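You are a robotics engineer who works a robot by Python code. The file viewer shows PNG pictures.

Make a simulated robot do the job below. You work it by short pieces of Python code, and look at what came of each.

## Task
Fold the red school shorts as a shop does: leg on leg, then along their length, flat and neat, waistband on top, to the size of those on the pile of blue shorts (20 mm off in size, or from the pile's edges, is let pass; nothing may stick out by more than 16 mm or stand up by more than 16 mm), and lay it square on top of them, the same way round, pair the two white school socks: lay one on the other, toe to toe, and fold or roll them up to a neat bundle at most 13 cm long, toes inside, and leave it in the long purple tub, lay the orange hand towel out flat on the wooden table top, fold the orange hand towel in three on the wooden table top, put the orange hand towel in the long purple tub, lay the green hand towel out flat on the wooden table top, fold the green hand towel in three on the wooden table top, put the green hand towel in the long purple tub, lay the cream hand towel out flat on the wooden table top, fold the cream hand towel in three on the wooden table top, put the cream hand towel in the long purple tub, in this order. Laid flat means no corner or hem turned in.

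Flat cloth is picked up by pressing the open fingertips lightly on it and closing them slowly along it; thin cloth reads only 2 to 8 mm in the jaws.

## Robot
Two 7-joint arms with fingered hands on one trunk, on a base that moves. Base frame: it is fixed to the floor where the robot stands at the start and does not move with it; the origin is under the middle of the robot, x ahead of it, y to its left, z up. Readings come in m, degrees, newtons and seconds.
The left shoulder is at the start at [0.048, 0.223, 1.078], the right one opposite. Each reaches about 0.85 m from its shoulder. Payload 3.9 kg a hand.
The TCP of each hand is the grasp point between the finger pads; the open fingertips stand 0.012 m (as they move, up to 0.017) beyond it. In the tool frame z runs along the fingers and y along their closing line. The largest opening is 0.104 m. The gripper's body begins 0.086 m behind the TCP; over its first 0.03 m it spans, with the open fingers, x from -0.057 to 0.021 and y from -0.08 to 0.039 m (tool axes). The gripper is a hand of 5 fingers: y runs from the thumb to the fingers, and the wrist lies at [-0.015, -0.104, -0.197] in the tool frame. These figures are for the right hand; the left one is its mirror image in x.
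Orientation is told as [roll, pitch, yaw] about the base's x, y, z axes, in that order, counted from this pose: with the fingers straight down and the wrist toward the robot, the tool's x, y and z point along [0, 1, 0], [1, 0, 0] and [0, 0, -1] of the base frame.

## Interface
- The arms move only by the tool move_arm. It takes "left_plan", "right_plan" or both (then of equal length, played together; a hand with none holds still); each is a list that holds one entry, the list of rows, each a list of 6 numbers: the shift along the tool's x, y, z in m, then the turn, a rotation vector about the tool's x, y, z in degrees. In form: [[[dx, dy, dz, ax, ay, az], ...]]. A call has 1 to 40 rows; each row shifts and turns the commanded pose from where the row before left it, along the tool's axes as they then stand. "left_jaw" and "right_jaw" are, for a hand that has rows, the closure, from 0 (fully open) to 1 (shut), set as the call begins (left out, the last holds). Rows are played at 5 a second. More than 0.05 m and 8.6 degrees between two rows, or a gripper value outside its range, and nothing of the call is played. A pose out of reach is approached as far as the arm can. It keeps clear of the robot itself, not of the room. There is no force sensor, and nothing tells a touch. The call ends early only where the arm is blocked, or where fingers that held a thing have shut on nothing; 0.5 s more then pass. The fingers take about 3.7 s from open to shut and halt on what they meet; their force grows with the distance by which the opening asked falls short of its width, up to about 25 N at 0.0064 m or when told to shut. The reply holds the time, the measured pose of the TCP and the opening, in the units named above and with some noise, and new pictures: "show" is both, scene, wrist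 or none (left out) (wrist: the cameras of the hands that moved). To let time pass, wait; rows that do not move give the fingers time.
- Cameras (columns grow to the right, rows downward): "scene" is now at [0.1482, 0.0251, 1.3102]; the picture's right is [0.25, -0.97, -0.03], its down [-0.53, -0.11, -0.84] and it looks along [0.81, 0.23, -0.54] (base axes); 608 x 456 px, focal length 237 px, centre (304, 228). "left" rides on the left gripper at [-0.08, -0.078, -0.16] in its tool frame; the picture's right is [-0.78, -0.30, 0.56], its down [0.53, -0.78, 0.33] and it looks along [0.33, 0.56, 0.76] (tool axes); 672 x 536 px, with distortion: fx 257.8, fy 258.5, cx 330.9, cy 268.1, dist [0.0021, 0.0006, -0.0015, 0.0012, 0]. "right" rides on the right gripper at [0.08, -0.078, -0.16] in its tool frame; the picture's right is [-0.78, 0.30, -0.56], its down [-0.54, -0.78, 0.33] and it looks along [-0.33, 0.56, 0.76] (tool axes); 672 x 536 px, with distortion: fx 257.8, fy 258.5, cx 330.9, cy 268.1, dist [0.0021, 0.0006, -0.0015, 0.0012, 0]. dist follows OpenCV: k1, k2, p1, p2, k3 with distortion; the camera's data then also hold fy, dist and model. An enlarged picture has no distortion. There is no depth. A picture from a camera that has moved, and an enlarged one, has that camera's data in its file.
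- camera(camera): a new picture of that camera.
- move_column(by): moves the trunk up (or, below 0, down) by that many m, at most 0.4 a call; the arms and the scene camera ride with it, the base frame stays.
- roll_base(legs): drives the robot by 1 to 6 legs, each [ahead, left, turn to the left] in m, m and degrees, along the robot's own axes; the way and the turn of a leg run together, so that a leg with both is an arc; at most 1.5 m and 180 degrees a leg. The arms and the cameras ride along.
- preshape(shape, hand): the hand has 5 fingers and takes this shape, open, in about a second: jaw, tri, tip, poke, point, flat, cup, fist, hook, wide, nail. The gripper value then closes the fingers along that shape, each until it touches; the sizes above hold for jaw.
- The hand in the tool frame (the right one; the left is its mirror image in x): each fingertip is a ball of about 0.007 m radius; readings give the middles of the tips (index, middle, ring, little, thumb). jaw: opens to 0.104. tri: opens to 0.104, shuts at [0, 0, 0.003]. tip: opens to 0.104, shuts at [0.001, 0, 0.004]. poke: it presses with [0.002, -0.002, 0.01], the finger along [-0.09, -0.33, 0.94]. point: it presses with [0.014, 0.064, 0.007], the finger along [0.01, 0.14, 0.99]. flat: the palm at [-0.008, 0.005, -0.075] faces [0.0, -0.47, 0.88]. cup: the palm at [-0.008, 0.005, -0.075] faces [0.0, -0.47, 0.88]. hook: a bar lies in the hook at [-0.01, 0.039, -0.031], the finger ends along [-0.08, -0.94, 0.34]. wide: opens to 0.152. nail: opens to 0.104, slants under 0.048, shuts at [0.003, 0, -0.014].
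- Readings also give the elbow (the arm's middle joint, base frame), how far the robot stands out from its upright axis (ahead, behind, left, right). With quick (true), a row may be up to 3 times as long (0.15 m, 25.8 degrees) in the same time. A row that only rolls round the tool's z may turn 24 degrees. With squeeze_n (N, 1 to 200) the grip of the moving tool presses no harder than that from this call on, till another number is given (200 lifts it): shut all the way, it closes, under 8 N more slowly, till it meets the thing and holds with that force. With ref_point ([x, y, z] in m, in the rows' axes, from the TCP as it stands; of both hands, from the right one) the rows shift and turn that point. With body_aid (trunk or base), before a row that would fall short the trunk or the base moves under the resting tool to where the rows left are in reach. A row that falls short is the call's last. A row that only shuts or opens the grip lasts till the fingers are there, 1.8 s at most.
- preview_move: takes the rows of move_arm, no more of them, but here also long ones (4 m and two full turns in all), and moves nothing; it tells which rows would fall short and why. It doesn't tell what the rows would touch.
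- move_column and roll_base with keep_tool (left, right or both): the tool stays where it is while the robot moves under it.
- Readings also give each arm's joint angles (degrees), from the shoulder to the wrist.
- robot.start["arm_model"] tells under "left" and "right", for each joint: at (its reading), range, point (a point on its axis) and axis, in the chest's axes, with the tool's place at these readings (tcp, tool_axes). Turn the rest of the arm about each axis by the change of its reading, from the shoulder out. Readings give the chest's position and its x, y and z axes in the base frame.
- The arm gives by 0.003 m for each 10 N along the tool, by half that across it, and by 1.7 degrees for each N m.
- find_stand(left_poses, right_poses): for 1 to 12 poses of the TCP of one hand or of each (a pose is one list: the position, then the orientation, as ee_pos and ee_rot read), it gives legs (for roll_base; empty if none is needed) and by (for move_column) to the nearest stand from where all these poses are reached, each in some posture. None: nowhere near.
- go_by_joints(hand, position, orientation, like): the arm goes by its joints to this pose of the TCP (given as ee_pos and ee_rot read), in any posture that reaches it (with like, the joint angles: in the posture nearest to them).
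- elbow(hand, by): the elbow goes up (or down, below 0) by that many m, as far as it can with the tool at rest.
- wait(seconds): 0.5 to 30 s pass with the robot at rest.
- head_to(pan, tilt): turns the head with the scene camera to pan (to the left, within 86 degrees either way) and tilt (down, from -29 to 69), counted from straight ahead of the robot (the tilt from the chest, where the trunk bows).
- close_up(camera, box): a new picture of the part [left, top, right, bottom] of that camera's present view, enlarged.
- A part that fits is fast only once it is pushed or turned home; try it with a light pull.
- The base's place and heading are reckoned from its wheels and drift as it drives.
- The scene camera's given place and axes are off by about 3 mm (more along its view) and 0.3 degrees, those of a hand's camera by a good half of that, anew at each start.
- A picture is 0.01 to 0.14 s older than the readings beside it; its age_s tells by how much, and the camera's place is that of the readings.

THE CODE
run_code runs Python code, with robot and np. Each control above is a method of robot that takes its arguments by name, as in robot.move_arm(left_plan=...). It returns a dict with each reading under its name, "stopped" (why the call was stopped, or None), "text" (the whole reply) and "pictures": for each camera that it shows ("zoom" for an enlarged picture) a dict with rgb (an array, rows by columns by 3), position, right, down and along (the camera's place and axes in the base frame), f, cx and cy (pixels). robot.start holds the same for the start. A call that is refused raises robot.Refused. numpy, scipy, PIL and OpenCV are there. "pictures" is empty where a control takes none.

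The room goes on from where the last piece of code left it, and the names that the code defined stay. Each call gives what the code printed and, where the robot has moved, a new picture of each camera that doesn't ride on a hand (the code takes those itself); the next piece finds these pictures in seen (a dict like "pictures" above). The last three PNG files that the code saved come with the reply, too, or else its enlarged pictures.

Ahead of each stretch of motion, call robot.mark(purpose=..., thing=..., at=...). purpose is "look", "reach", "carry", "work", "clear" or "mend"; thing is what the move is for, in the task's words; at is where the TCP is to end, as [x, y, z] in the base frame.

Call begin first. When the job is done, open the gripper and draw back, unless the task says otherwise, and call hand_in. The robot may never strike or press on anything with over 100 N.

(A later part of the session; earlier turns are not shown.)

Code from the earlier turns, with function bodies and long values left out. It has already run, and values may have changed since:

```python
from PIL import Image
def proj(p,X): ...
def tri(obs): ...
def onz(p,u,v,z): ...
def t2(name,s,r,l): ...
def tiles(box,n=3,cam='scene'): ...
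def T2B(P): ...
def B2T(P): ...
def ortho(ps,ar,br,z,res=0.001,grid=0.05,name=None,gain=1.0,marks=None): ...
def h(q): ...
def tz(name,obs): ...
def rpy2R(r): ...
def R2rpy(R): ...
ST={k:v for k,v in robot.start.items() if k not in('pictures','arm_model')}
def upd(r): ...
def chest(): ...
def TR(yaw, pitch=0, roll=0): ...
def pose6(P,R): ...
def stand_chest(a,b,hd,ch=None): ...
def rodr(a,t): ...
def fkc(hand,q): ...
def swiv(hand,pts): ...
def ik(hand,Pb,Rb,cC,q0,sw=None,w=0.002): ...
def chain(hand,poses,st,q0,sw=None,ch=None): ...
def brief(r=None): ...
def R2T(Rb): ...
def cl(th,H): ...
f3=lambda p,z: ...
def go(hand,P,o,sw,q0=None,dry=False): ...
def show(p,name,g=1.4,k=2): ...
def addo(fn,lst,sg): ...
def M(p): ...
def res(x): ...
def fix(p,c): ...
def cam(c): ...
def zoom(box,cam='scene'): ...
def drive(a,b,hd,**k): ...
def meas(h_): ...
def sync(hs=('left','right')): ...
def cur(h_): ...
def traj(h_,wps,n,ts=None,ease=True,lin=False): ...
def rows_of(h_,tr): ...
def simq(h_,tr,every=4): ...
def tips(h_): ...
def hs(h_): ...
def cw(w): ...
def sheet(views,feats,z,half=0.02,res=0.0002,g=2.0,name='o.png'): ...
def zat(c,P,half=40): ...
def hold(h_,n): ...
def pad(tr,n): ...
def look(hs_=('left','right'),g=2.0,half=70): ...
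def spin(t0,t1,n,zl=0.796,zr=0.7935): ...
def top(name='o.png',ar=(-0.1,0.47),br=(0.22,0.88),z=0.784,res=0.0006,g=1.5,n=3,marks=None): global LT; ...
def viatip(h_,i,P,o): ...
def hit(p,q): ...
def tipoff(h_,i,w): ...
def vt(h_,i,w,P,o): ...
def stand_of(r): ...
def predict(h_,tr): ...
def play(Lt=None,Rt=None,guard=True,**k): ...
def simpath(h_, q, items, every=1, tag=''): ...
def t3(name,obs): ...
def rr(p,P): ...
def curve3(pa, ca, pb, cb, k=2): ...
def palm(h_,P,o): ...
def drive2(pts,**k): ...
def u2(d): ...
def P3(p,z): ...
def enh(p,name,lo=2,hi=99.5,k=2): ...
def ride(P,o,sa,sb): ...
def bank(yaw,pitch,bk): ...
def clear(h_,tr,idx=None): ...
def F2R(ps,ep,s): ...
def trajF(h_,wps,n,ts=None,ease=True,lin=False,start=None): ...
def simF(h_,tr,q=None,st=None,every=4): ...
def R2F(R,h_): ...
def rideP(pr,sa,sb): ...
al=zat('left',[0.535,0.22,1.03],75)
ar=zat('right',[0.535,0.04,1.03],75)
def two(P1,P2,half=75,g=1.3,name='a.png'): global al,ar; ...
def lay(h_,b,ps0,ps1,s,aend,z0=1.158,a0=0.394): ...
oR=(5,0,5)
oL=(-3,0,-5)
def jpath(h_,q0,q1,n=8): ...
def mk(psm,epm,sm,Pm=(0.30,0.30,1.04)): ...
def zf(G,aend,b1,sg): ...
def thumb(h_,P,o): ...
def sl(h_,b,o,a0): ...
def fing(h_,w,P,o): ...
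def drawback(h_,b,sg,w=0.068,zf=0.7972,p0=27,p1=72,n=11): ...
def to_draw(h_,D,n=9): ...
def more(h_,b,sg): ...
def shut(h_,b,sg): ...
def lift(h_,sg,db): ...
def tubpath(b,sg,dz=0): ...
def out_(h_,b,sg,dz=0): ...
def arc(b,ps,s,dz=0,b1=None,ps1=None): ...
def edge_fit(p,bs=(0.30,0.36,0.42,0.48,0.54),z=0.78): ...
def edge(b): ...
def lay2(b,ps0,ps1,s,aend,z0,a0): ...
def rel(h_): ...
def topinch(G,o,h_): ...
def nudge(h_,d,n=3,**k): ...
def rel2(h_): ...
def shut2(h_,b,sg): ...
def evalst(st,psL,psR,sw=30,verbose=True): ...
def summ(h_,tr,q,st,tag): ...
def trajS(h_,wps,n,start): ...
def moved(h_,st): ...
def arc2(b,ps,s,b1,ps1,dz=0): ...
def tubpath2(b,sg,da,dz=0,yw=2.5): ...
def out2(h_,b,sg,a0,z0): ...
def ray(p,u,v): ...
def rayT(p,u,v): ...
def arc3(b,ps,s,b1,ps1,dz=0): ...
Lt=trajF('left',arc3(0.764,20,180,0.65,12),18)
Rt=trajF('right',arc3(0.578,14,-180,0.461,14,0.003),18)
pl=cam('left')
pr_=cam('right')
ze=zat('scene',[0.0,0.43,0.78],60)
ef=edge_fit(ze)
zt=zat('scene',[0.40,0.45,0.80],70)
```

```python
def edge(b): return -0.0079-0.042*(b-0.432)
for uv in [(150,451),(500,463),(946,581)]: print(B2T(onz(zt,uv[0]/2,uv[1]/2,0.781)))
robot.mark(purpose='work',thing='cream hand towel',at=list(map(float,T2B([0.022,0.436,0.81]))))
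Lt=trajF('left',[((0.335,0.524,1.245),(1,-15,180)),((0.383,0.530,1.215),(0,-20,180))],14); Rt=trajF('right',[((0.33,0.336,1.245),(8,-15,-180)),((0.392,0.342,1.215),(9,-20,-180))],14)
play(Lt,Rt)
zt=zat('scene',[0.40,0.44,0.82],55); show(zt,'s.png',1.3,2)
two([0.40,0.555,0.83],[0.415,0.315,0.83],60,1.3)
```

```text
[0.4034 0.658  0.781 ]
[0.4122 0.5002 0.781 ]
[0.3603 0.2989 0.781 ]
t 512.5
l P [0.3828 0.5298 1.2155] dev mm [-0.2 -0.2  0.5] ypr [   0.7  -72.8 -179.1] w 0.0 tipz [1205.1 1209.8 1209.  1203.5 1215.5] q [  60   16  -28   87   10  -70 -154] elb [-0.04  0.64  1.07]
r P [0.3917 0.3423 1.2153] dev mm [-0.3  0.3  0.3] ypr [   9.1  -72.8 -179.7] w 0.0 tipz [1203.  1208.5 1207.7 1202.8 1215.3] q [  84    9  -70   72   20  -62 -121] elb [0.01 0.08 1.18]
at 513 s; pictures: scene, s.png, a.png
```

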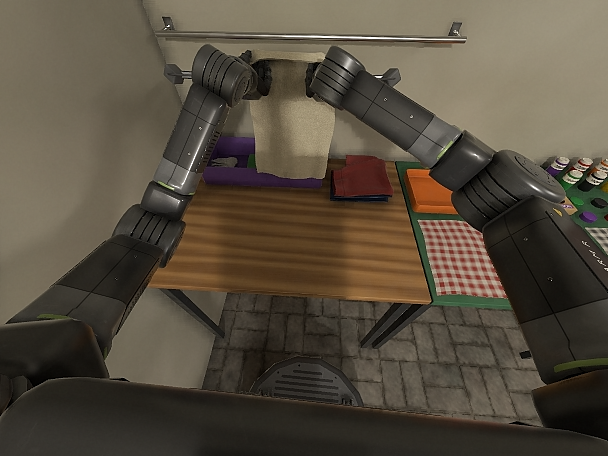

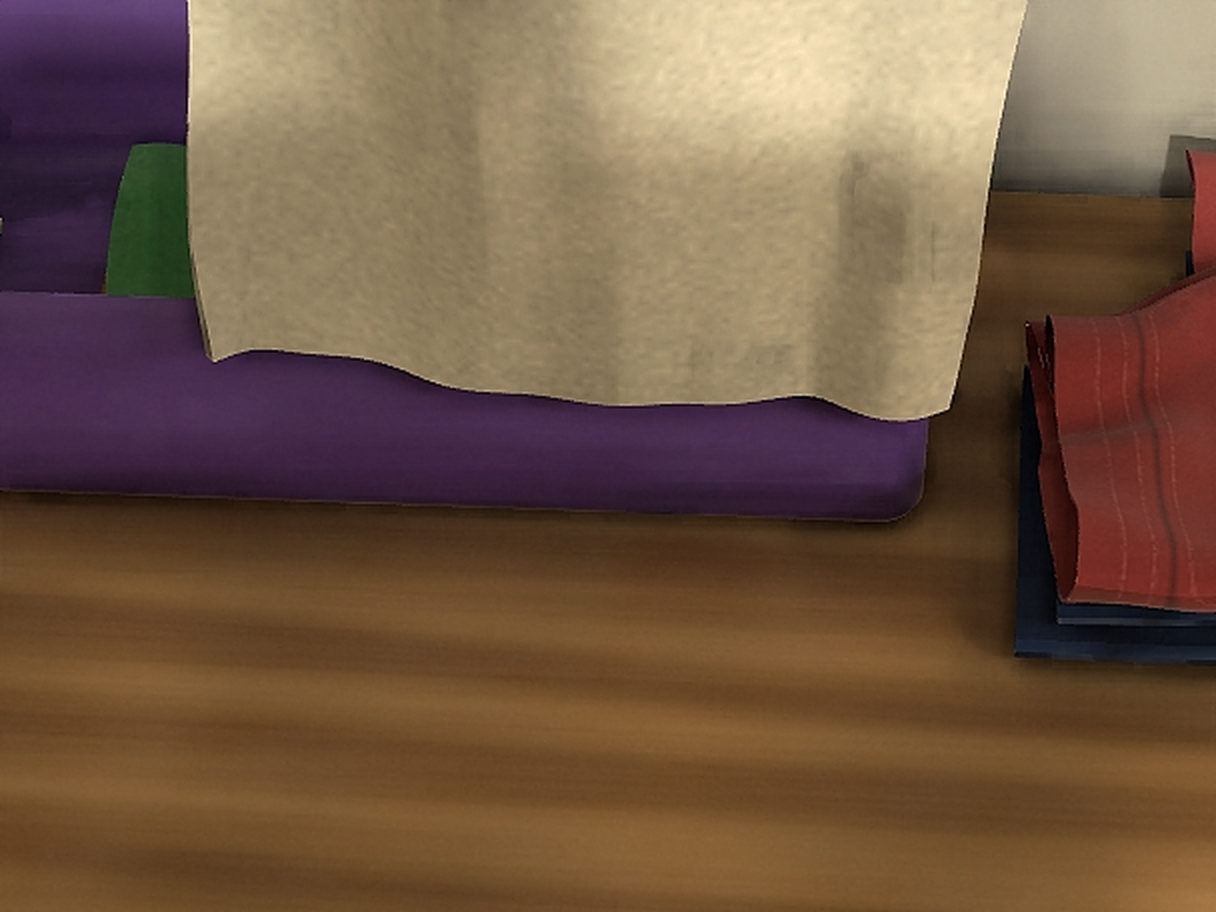

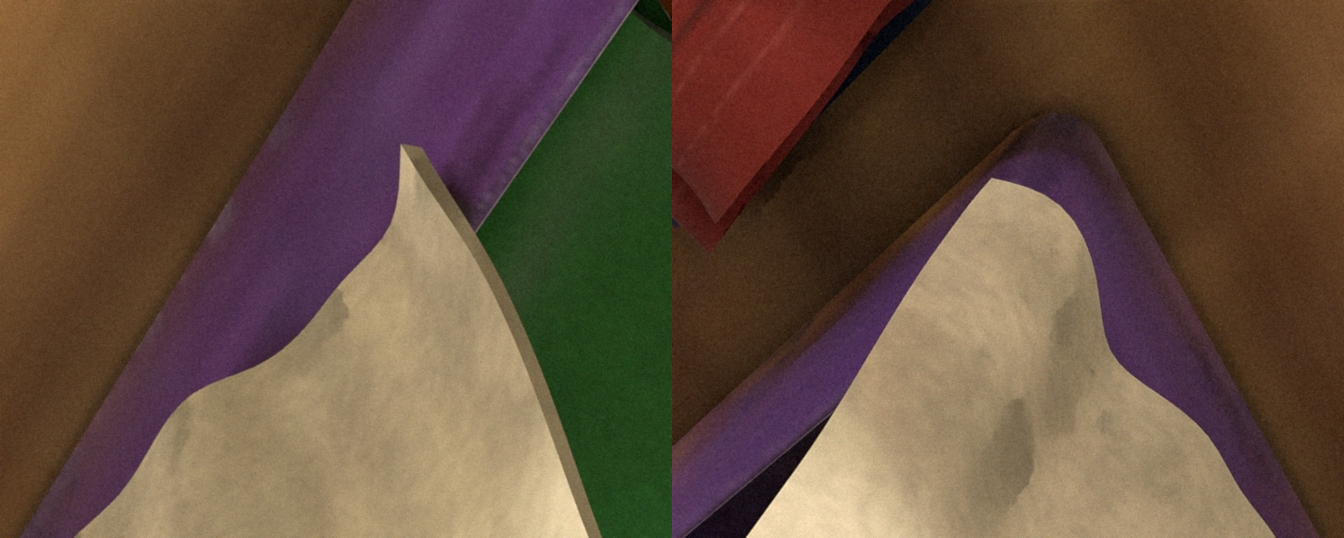

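```python
BL=tz('BL',[(zt,(214,361)),(al,(2*402,2*145))]); BR=tz('BR',[(zt,(949,408)),(ar,(2*(991-672),2*178))])
Lt=trajF('left',lay2(0.528,0,5,180,0.017,1.143,0.385),36); Rt=trajF('right',lay2(0.340,9,9,-180,0.027,1.155,0.395),36)
simF('left',Lt,every=6); simF('right',Rt,every=9)
```

```text
BL [0.3963 0.5686 0.8547] [0.0013, 0.0013]
BR [0.4259 0.3274 0.8296] [0.0006, 0.0006]
dE 0.033
dE 0.021
l 5 [0.385 0.528 1.15 ] [  0. -24. 180.] q [  55   16  -28   86    9  -67 -152] e 0.000 0.0 elb [-0.05  0.64  1.04] wr [0.17 0.51 1.21] cam [0.21 0.61 1.19] sw 32
l 11 [0.317 0.528 1.081] [  2. -29. 180.] q [  43   20  -29  101    6  -75 -147] e 0.000 0.0 elb [-0.1   0.65  0.99] wr [0.11 0.51 1.16] cam [0.15 0.6  1.14] sw 33
l 17 [0.224 0.528 1.005] [  4. -36. 180.] q [  28   24  -30  117    3  -83 -142] e 0.000 0.0 elb [-0.17  0.67  0.95] wr [0.03 0.5  1.11] cam [0.06 0.6  1.08] sw 34
l 23 [0.134 0.528 0.925] [  5. -44. 180.] q [  12   27  -32  127   -2  -86 -136] e 0.000 0.0 elb [-0.25  0.69  0.93] wr [-0.05  0.5   1.05] cam [-0.02  0.59  1.02] sw 34
l 29 [0.062 0.528 0.855] [  5. -50. 180.] q [  -1   30  -34  130   -6  -82 -132] e 0.000 0.0 elb [-0.31  0.7   0.92] wr [-0.1  0.5  1. ] cam [-0.08  0.6   0.97] sw 34
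l 35 [0.017 0.528 0.81 ] [  5. -53. 180.] q [  -9   32  -36  129  -10  -77 -128] e 0.000 0.0 elb [-0.35  0.71  0.93] wr [-0.14  0.5   0.96] cam [-0.12  0.6   0.93] sw 33
r 8 [0.361 0.34  1.121] [   9.  -26. -180.] q [  76   12  -73   80   18  -66 -117] e 0.000 0.0 elb [0.   0.06 1.14] wr [0.15 0.32 1.19] cam [0.2  0.23 1.17] sw 70
r 17 [0.226 0.34  1.01 ] [   9.  -36. -180.] q [  64   17  -78  105   14  -83 -106] e 0.000 0.0 elb [-0.02  0.03  1.07] wr [0.03 0.32 1.11] cam [0.08 0.24 1.09] sw 69
r 26 [0.098 0.34  0.893] [   9.  -47. -180.] q [ 51  18 -88 115   8 -92 -97] e 0.000 0.0 elb [-0.07  0.03  1.01] wr [-0.08  0.33  1.03] cam [-0.03  0.24  1.  ] sw 63
r 35 [0.027 0.34  0.81 ] [   9.  -53. -180.] q [ 42  17 -95 113   2 -91 -92] e 0.000 0.0 elb [-0.1   0.03  0.97] wr [-0.13  0.33  0.96] cam [-0.09  0.24  0.93] sw 57
at 513 s; pictures: none, as the robot has not moved
```

```python
Lt=trajF('left',lay2(0.528,0,5,180,0.019,1.142,0.387),36); Rt=trajF('right',lay2(0.340,9,9,-180,0.029,1.156,0.396),36)
play(Lt,Rt)
o=top('o.png',(-0.06,0.46),(0.24,0.62),0.784,0.0005,1.2)
two([0.02,0.528,0.80],[0.03,0.340,0.80],110,1.3)
```

```text
dE 0.034
dE 0.019
t 523.0
l P [0.0179 0.5289 0.8101] dev mm [-1.1  0.9  0.1] ypr [-175.   -74.     0.3] w 0.0 tipz [796.5 801.9 803.3 805.4 807.6] q [  -9   32  -36  128   -9  -76 -128] elb [-0.35  0.71  0.93]
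r P [0.0275 0.3404 0.811 ] dev mm [-1.5  0.4  1. ] ypr [-170.5  -74.1    0.4] w 0.0 tipz [795.6 801.1 803.5 805.  808. ] q [ 42  17 -95 113   3 -90 -92] elb [-0.1   0.03  0.97]
at 523 s; pictures: scene, o.png, a.png
```

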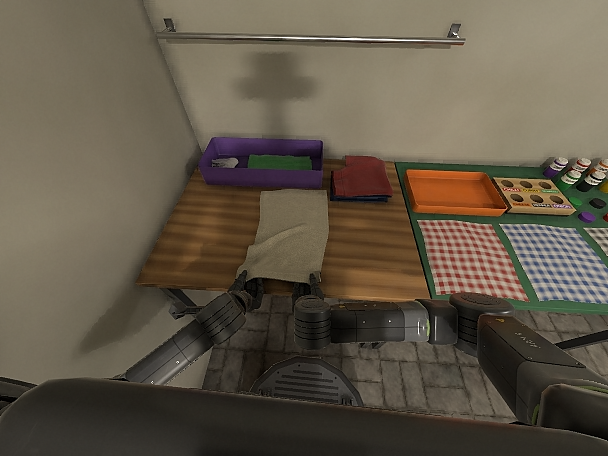

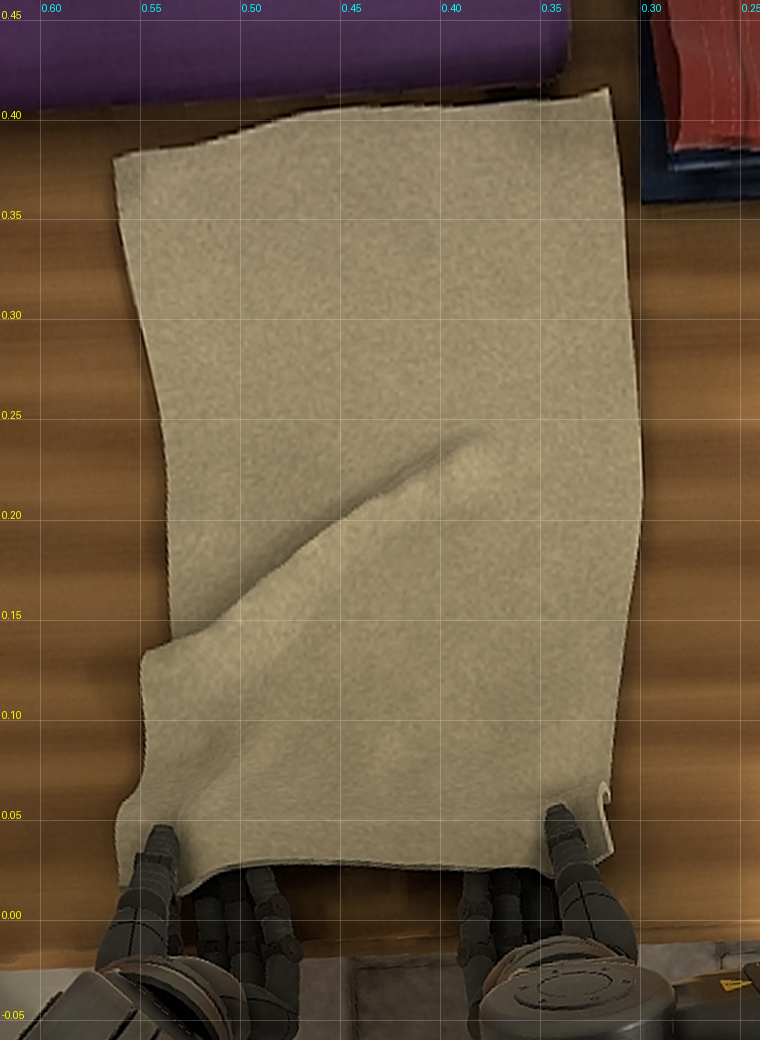

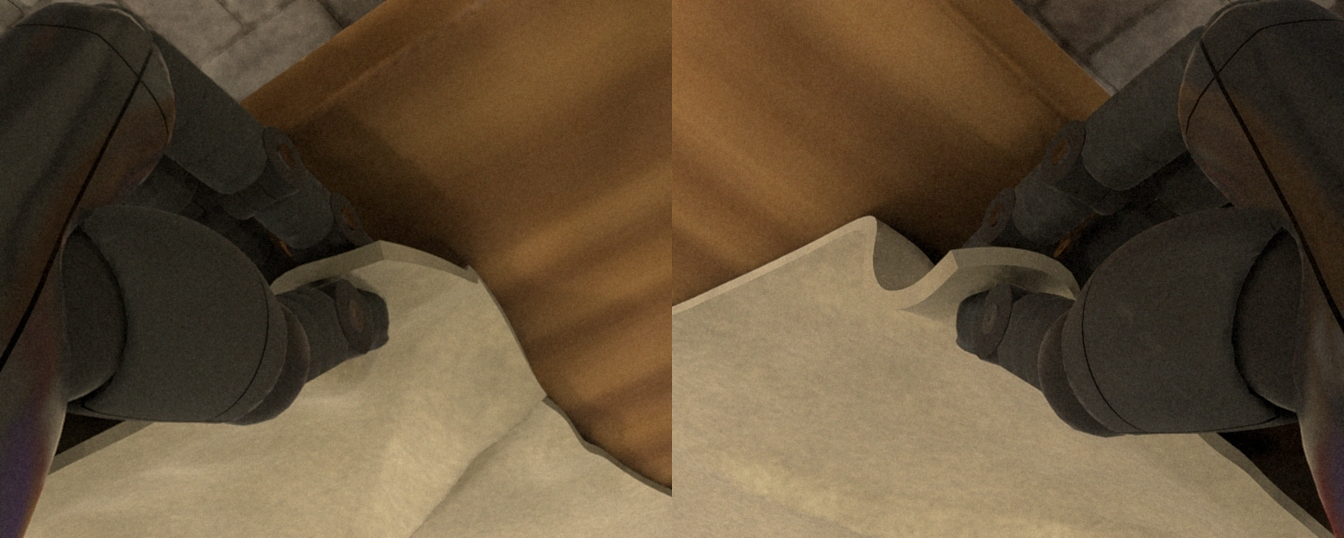

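```python
robot.mark(purpose='mend',thing='cream hand towel',at=list(map(float,T2B([0.012,0.432,0.81]))))
Lt=trajF('left',[((0.012,0.526,0.85),(5,-51,180)),((-0.002,0.524,0.835),(5,-52,180)),((-0.004,0.524,0.812),(5,-53,180))],11)
Rt=trajF('right',[((0.036,0.338,0.845),(9,-51,-180)),((0.029,0.336,0.832),(9,-52,-180)),((0.026,0.336,0.811),(9,-53,-180))],11)
play(Lt,Rt)
o=top('o.png',(-0.06,0.46),(0.24,0.62),0.784,0.0005,1.2)
two([0.0,0.524,0.80],[0.03,0.336,0.80],110,1.3)
```

```text
t 525.7
l P [-0.0052  0.5243  0.8126] dev mm [-1.2  0.3  0.6] ypr [-174.6  -74.3    0.4] w 0.0 tipz [799.  804.4 805.8 807.9 810.1] q [ -12   32  -37  131  -13  -77 -126] elb [-0.37  0.71  0.93]
r P [0.0251 0.3365 0.8115] dev mm [-0.9  0.5  0.5] ypr [-170.9  -74.4    0.3] w 0.0 tipz [796.1 801.6 804.  805.4 808.5] q [ 42  18 -95 114   2 -91 -91] elb [-0.11  0.02  0.97]
at 526 s; pictures: scene, o.png, a.png
```

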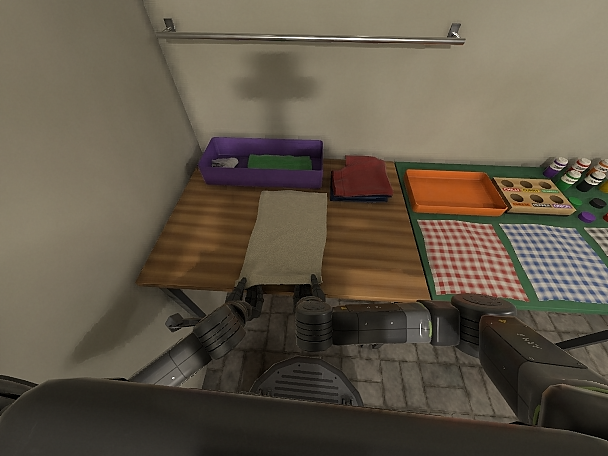

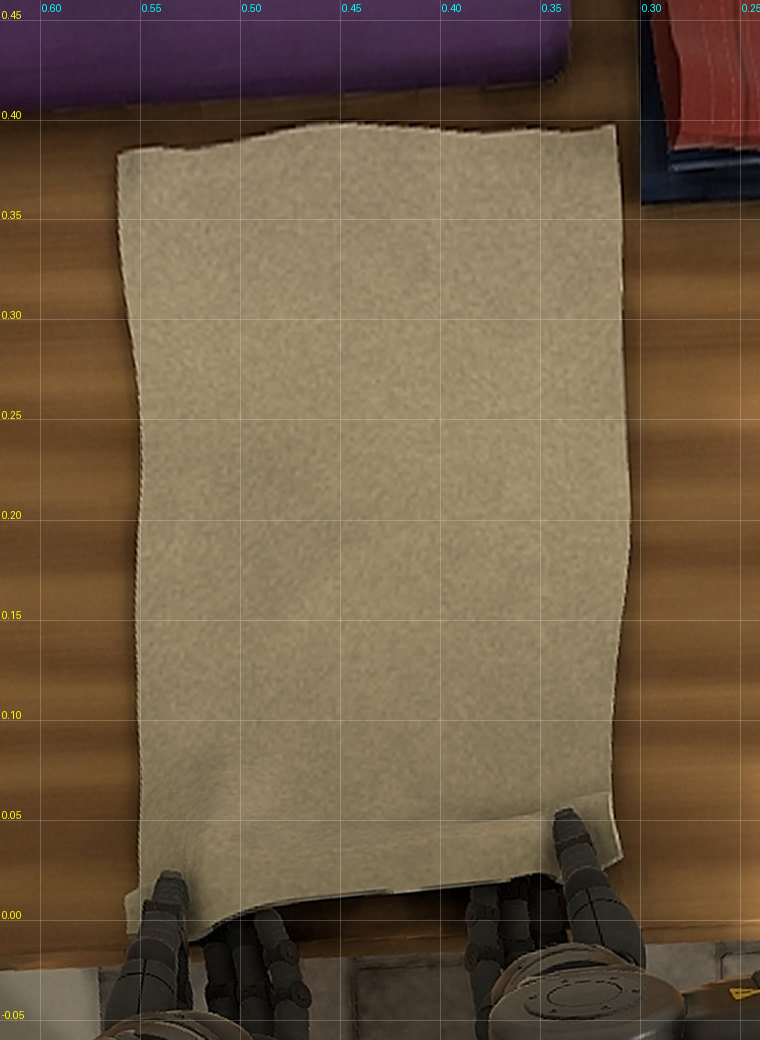

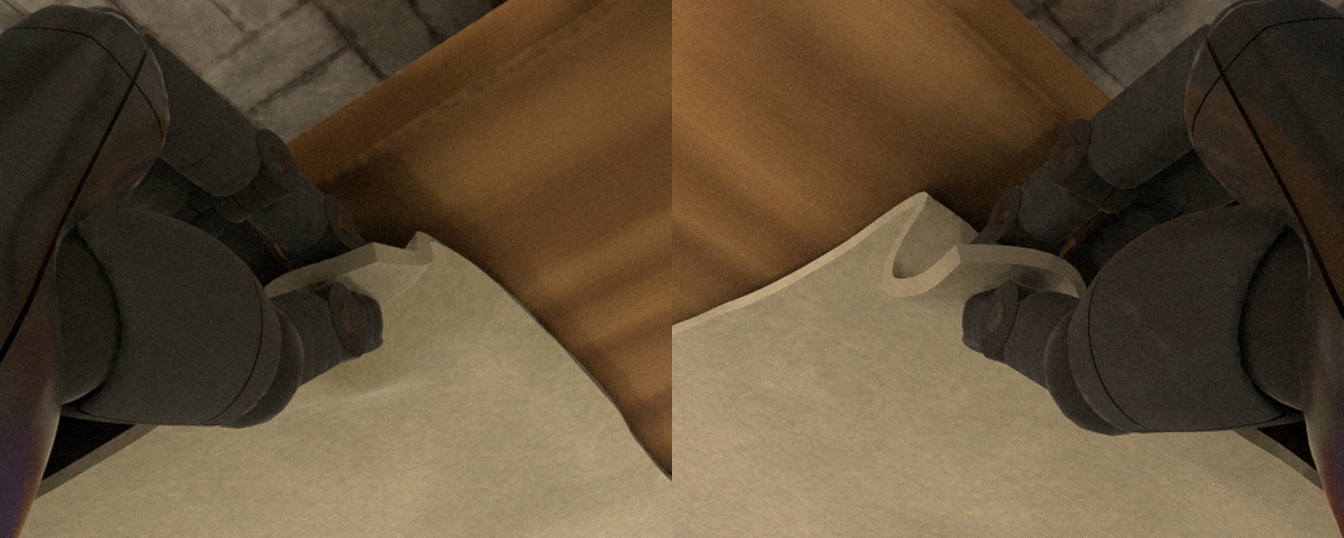

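```python
play(nudge('left',[-0.002,0,-0.002]),nudge('right',[-0.015,0,-0.001]),quiet=True)
robot.mark(purpose='clear',thing='cream hand towel',at=list(map(float,T2B([-0.045,0.43,0.825]))))
def rel(h_):
    P=cur(h_)[0]
    return trajF(h_,[(P+[0,0,0.004],None),(P+[-0.02,0,0.005],None),(P+[-0.045,0,0.012],None)],10,ts=[.35,.65,1],ease=False)
play(rel('left'),rel('right'),lj=cw(0.02),rj=cw(0.02))
o=top('o.png',(-0.06,0.46),(0.24,0.62),0.784,0.0005,1.2)
two([-0.01,0.524,0.785],[0.0,0.336,0.785],110,1.3)
```

```text
t 530.0
l P [-0.0512  0.5252  0.8215] dev mm [-0.2  1.2 -0.5] ypr [-174.4  -74.2    0.5] w 0.0221 tipz [797.  797.7 797.8 798.  830.5] q [ -20   34  -38  137  -19  -77 -124] elb [-0.41  0.72  0.95]
r P [-0.0334  0.3365  0.8216] dev mm [ 0.6  0.5 -0.4] ypr [-171.1  -74.1    0.1] w 0.0223 tipz [797.2 797.4 799.  799.1 830.7] q [ 38  17 -99 121  -3 -99 -88] elb [-0.12  0.03  0.96]
at 530 s; pictures: scene, o.png, a.png
```

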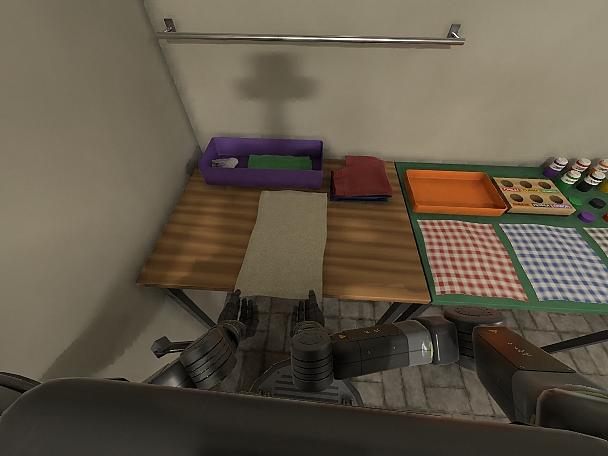

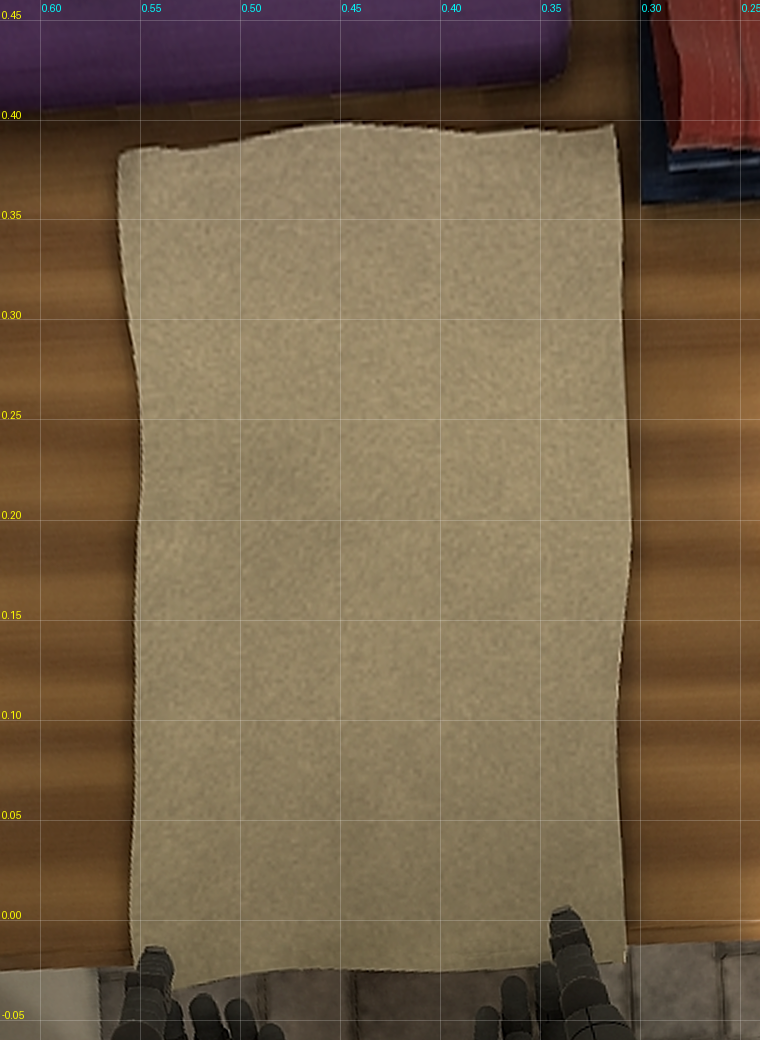

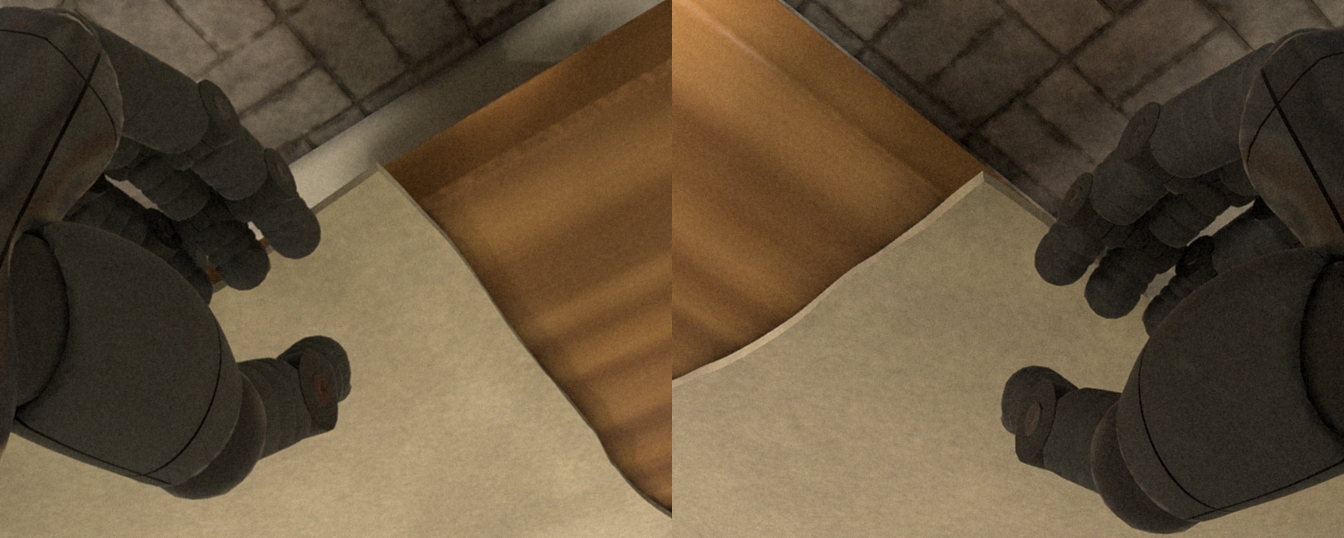

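```python
robot.mark(purpose='reach',thing='cream hand towel',at=list(map(float,T2B([0.252,0.429,0.793]))))
GL=(0.245,0.527); GR=(0.259,0.331)
Lt=trajF('left',topinch(GL,oL,'left'),30); Rt=trajF('right',topinch(GR,oR,'right'),30)
play(Lt,Rt,lj=cw(0.052),rj=cw(0.052))
robot.mark(purpose='mend',thing='cream hand towel',at=list(map(float,T2B([0.271,0.429,0.793]))))
Lt=traj('left',[((GL[0],GL[1],0.7935),oL),((GL[0]+0.021,GL[1],0.7935),oL)],11,ts=[.4,1],lin=True); Rt=traj('right',[((GR[0],GR[1],0.7935),oR),((GR[0]+0.018,GR[1],0.7935),oR)],11,ts=[.4,1],lin=True)
play(Lt,Rt)
o=top('o.png',(-0.06,0.46),(0.24,0.62),0.784,0.0005,1.2)
two([0.30,0.527,0.79],[0.31,0.331,0.79],140,1.3)
```

```text
t 537.5
l P [0.2454 0.528  0.8131] dev mm [0.4 1.  1.1] ypr [-3.1  0.1 -5.1] w 0.0524 tipz [803.1 800.8 803.  814.7 802.6] q [ 30  12 -13  81  17 -69   9] elb [-0.15  0.61  0.94]
r P [0.2599 0.332  0.8128] dev mm [0.9 1.  0.8] ypr [ 5.  -0.1  5.1] w 0.0522 tipz [803.  800.5 803.  814.1 802.7] q [ 40  -2 -35  67   6 -66  32] elb [-0.1   0.13  0.97]
t 540.1
l P [0.2664 0.5281 0.7951] dev mm [0.4 1.1 1.6] ypr [-3.1  0.2 -5. ] w 0.0513 tipz [785.2 783.4 785.1 796.8 784.5] q [ 33  13 -18  72  19 -63  10] elb [-0.13  0.62  0.95]
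r P [0.2774 0.3312 0.7953] dev mm [0.4 0.2 1.8] ypr [ 5. -0.  5.] w 0.0522 tipz [785.5 783.1 785.6 796.7 785.1] q [ 44  -2 -38  58   9 -60  34] elb [-0.08  0.13  0.98]
at 540 s; pictures: scene, o.png, a.png
```

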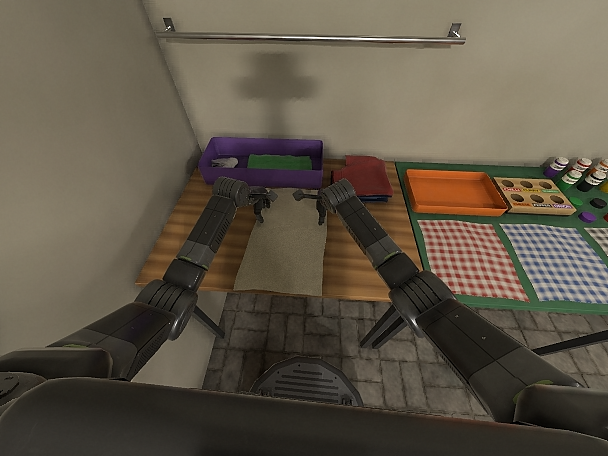

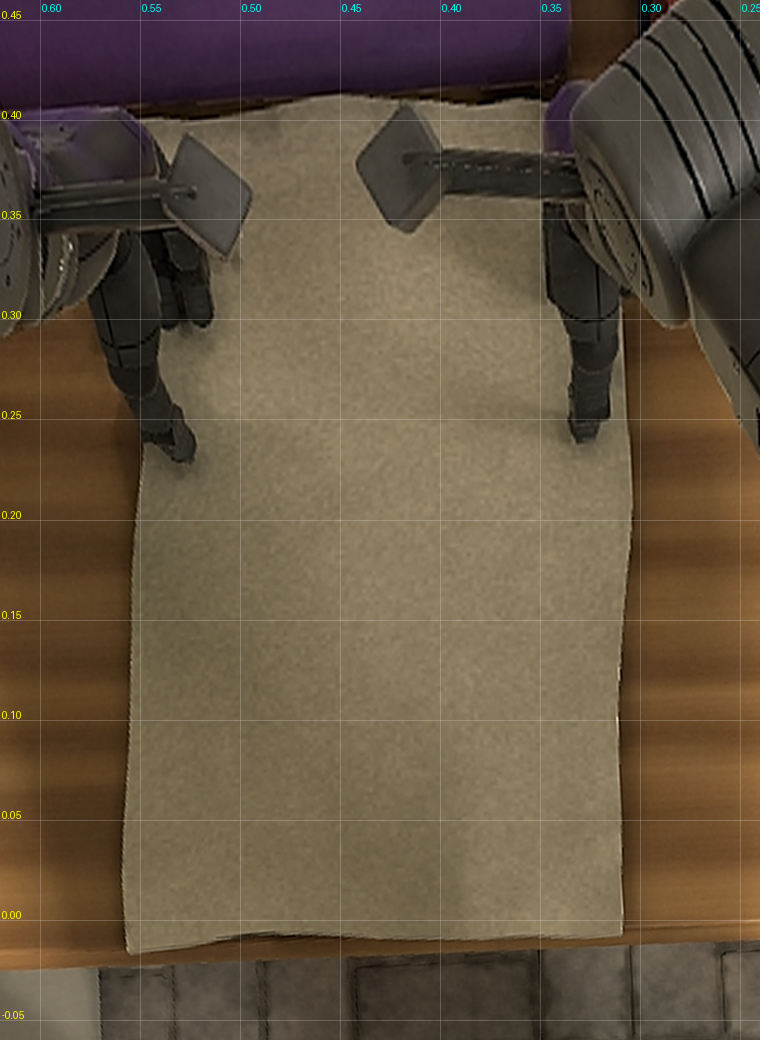

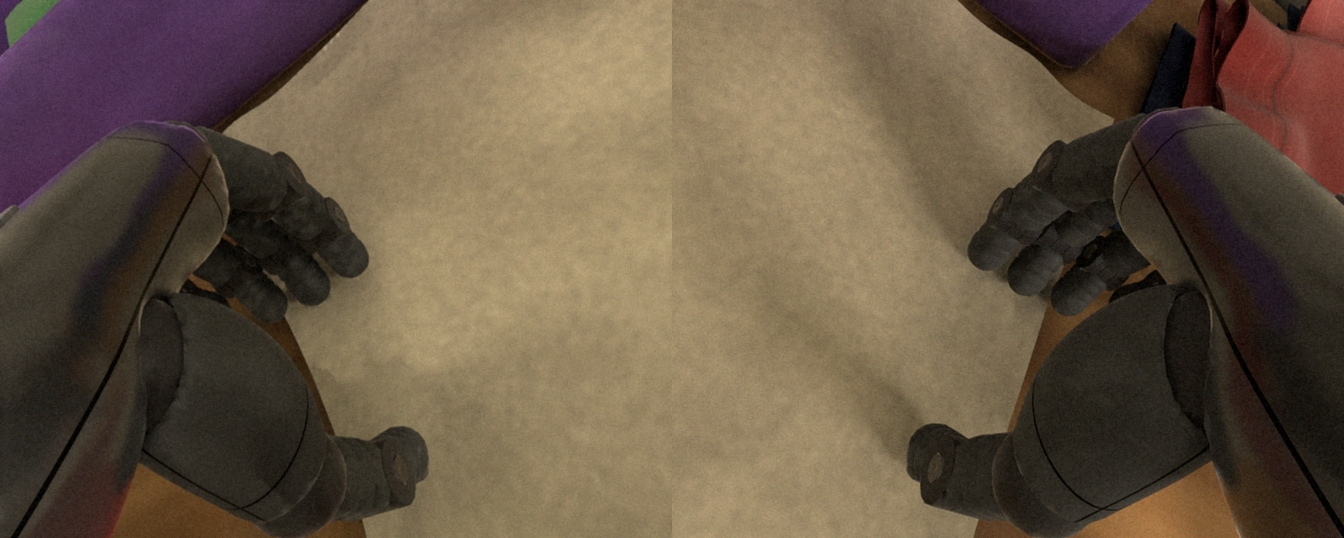

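```python
robot.mark(purpose='clear',thing='cream hand towel',at=list(map(float,T2B([0.271,0.429,0.83]))))
GL=(0.265,0.527); GR=(0.276,0.331)
play(traj('left',[((*GL,0.83),oL)],5),traj('right',[((*GR,0.83),oR)],5),quiet=True)
upd(robot.wait(seconds=1.5))
o=top('o.png',(-0.06,0.46),(0.24,0.62),0.784,0.0005,1.2)
two([0.36,0.527,0.785],[0.37,0.331,0.785],140,1.3)
```

```text
at 543 s; pictures: scene, o.png, a.png
```

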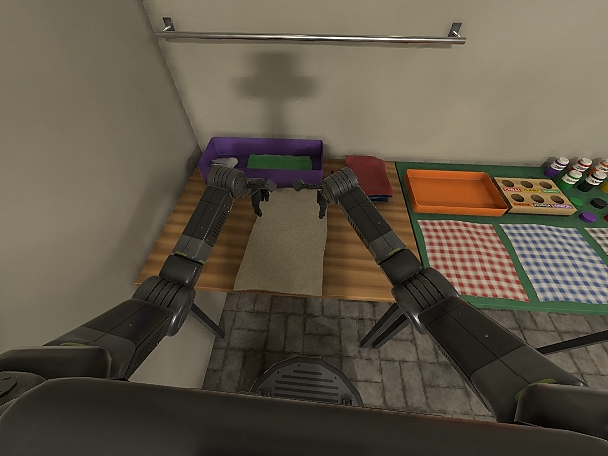

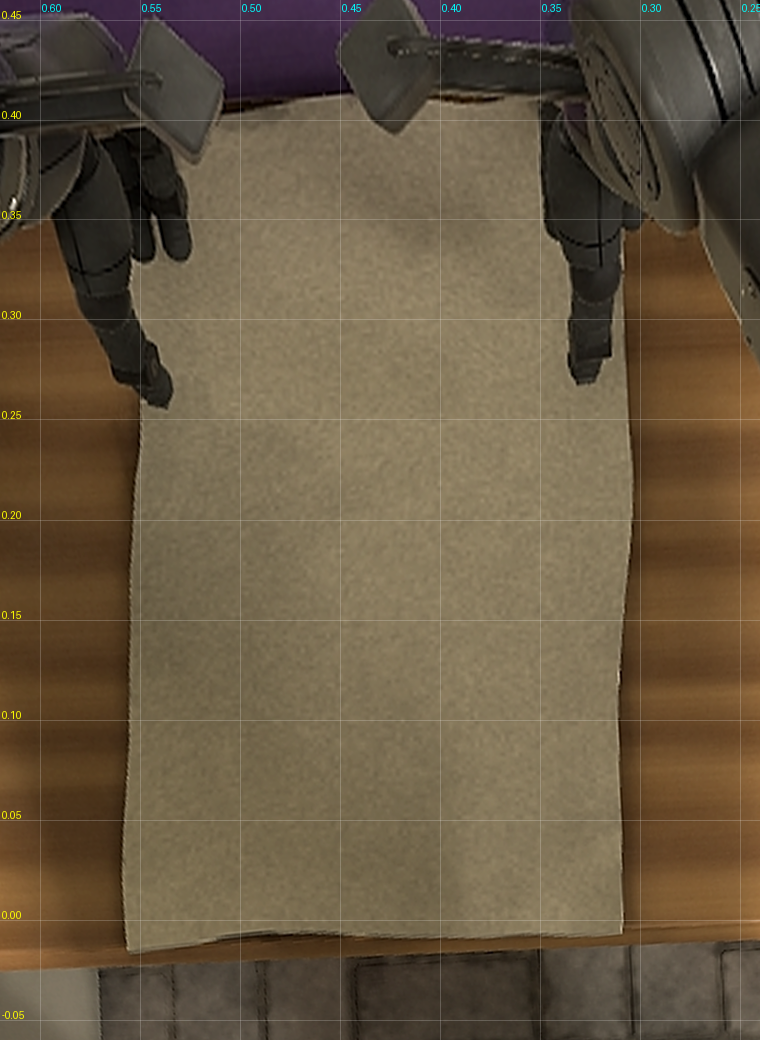

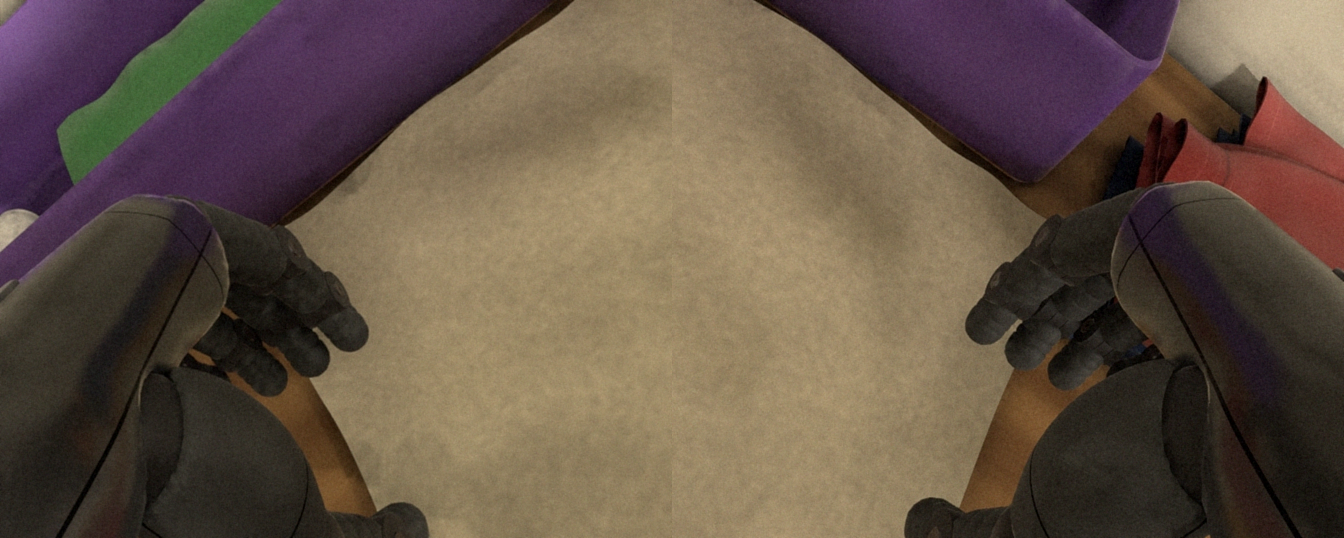

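```python
two([0.41,0.315,0.784],[0.40,0.56,0.784],70,1.5)
```

```text
at 543 s; pictures: a.png
```

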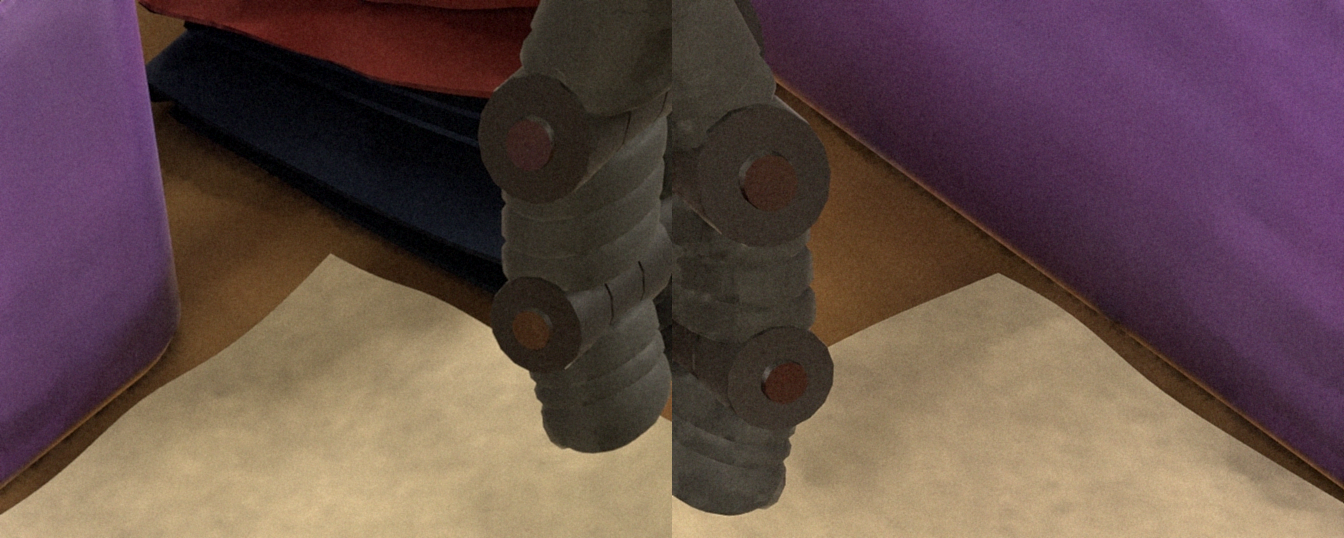

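```python
robot.mark(purpose='reach',thing='cream hand towel',at=list(map(float,T2B([0.271,0.429,0.793]))))
play(traj('left',[((*GL,0.7928),oL)],5),traj('right',[((*GR,0.7928),oR)],5),quiet=True)
play(hold('left',11),hold('right',11),lj=1,rj=1)
two([0.265,0.527,0.80],[0.276,0.331,0.80],110,1.4)
o=top('o.png',(-0.06,0.46),(0.24,0.62),0.784,0.0005,1.2)
```

```text
t 549.6
l P [0.2653 0.5273 0.7952] dev mm [0.3 0.3 2.4] ypr [-3.1  0.1 -5.1] w 0.0 tipz [783.7 783.8 786.  797.4 784.3] q [ 33  13 -18  73  19 -63  11] elb [-0.13  0.62  0.95]
r P [0.2769 0.3315 0.7955] dev mm [0.9 0.5 2.7] ypr [ 5.  -0.1  5.1] w 0.0 tipz [784.7 783.9 784.8 796.3 785.7] q [ 44  -2 -38  59   9 -60  34] elb [-0.08  0.13  0.98]
at 550 s; pictures: scene, a.png, o.png
```

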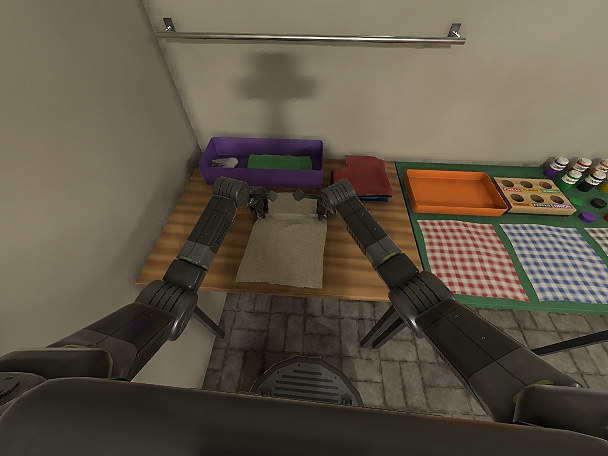

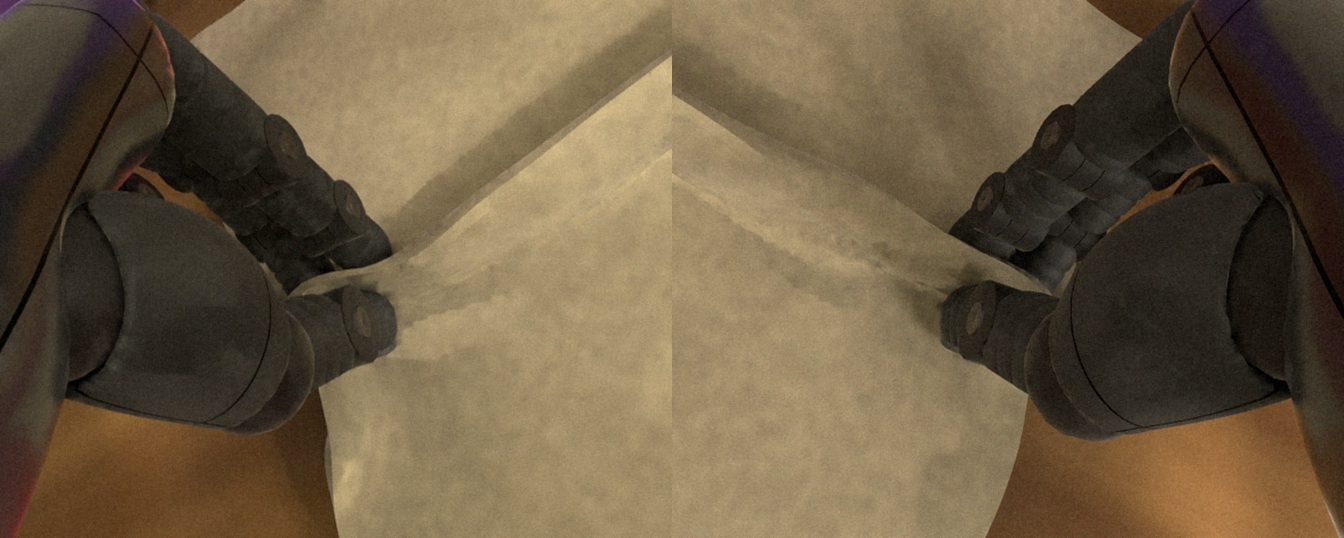

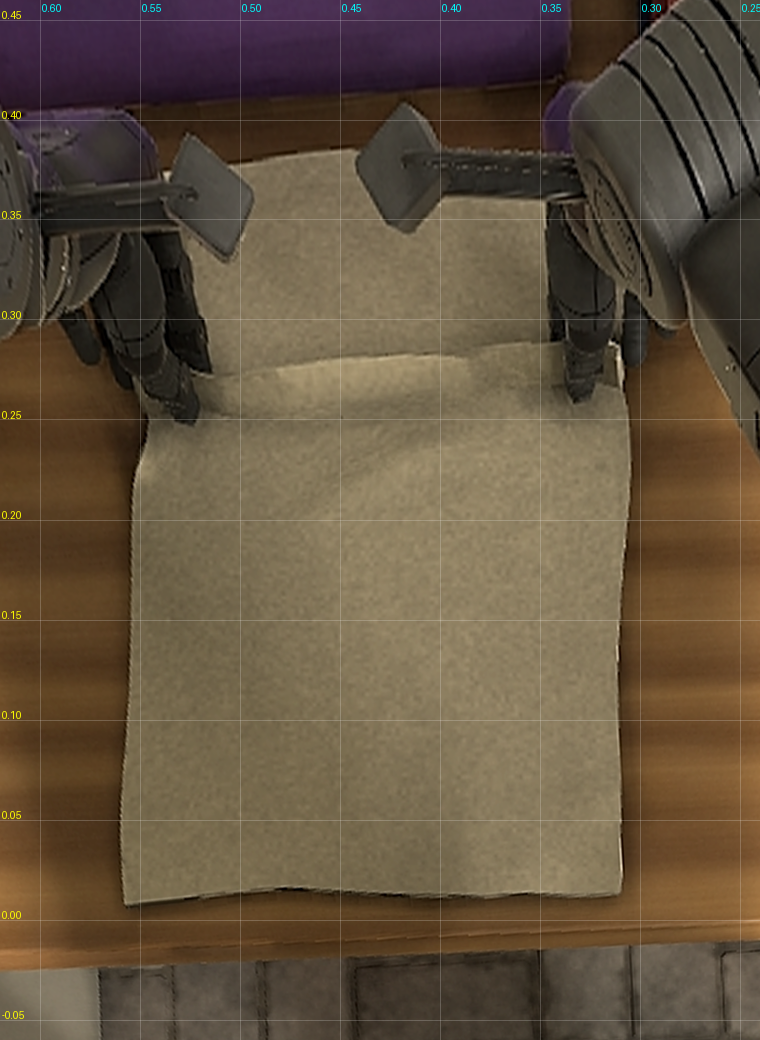

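```python
robot.mark(purpose='work',thing='cream hand towel',at=list(map(float,T2B([0.026,0.432,0.807]))))
wl=zf(GL,0.023,0.530,-1); wr=zf(GR,0.028,0.334,1)
wl[-1]=((0.023,0.530,0.809),wl[-1][1]); wr[-1]=((0.028,0.334,0.809),wr[-1][1])
play(trajF('left',wl,22),trajF('right',wr,22))
two([0.03,0.527,0.795],[0.035,0.335,0.795],130,1.3)
o=top('o.png',(-0.06,0.26),(0.24,0.62),0.788,0.0004,1.2)
```

```text
t 555.2
l P [0.0235 0.5311 0.809 ] dev mm [0.5 1.1 0. ] ypr [ 0.9 41.1 -6.9] w 0.0 tipz [802.7 801.7 799.3 808.9 791.9] q [-32   9  -4 119  -9  -7  21] elb [-0.48  0.6   0.93]
r P [0.0284 0.3347 0.8092] dev mm [0.4 0.7 0.2] ypr [ 1.1 41.   7.1] w 0.0 tipz [802.3 799.9 799.  808.4 793. ] q [  3  19 -65 108 -66 -61  87] elb [-0.29  0.01  0.9 ]
at 555 s; pictures: scene, a.png, o.png
```

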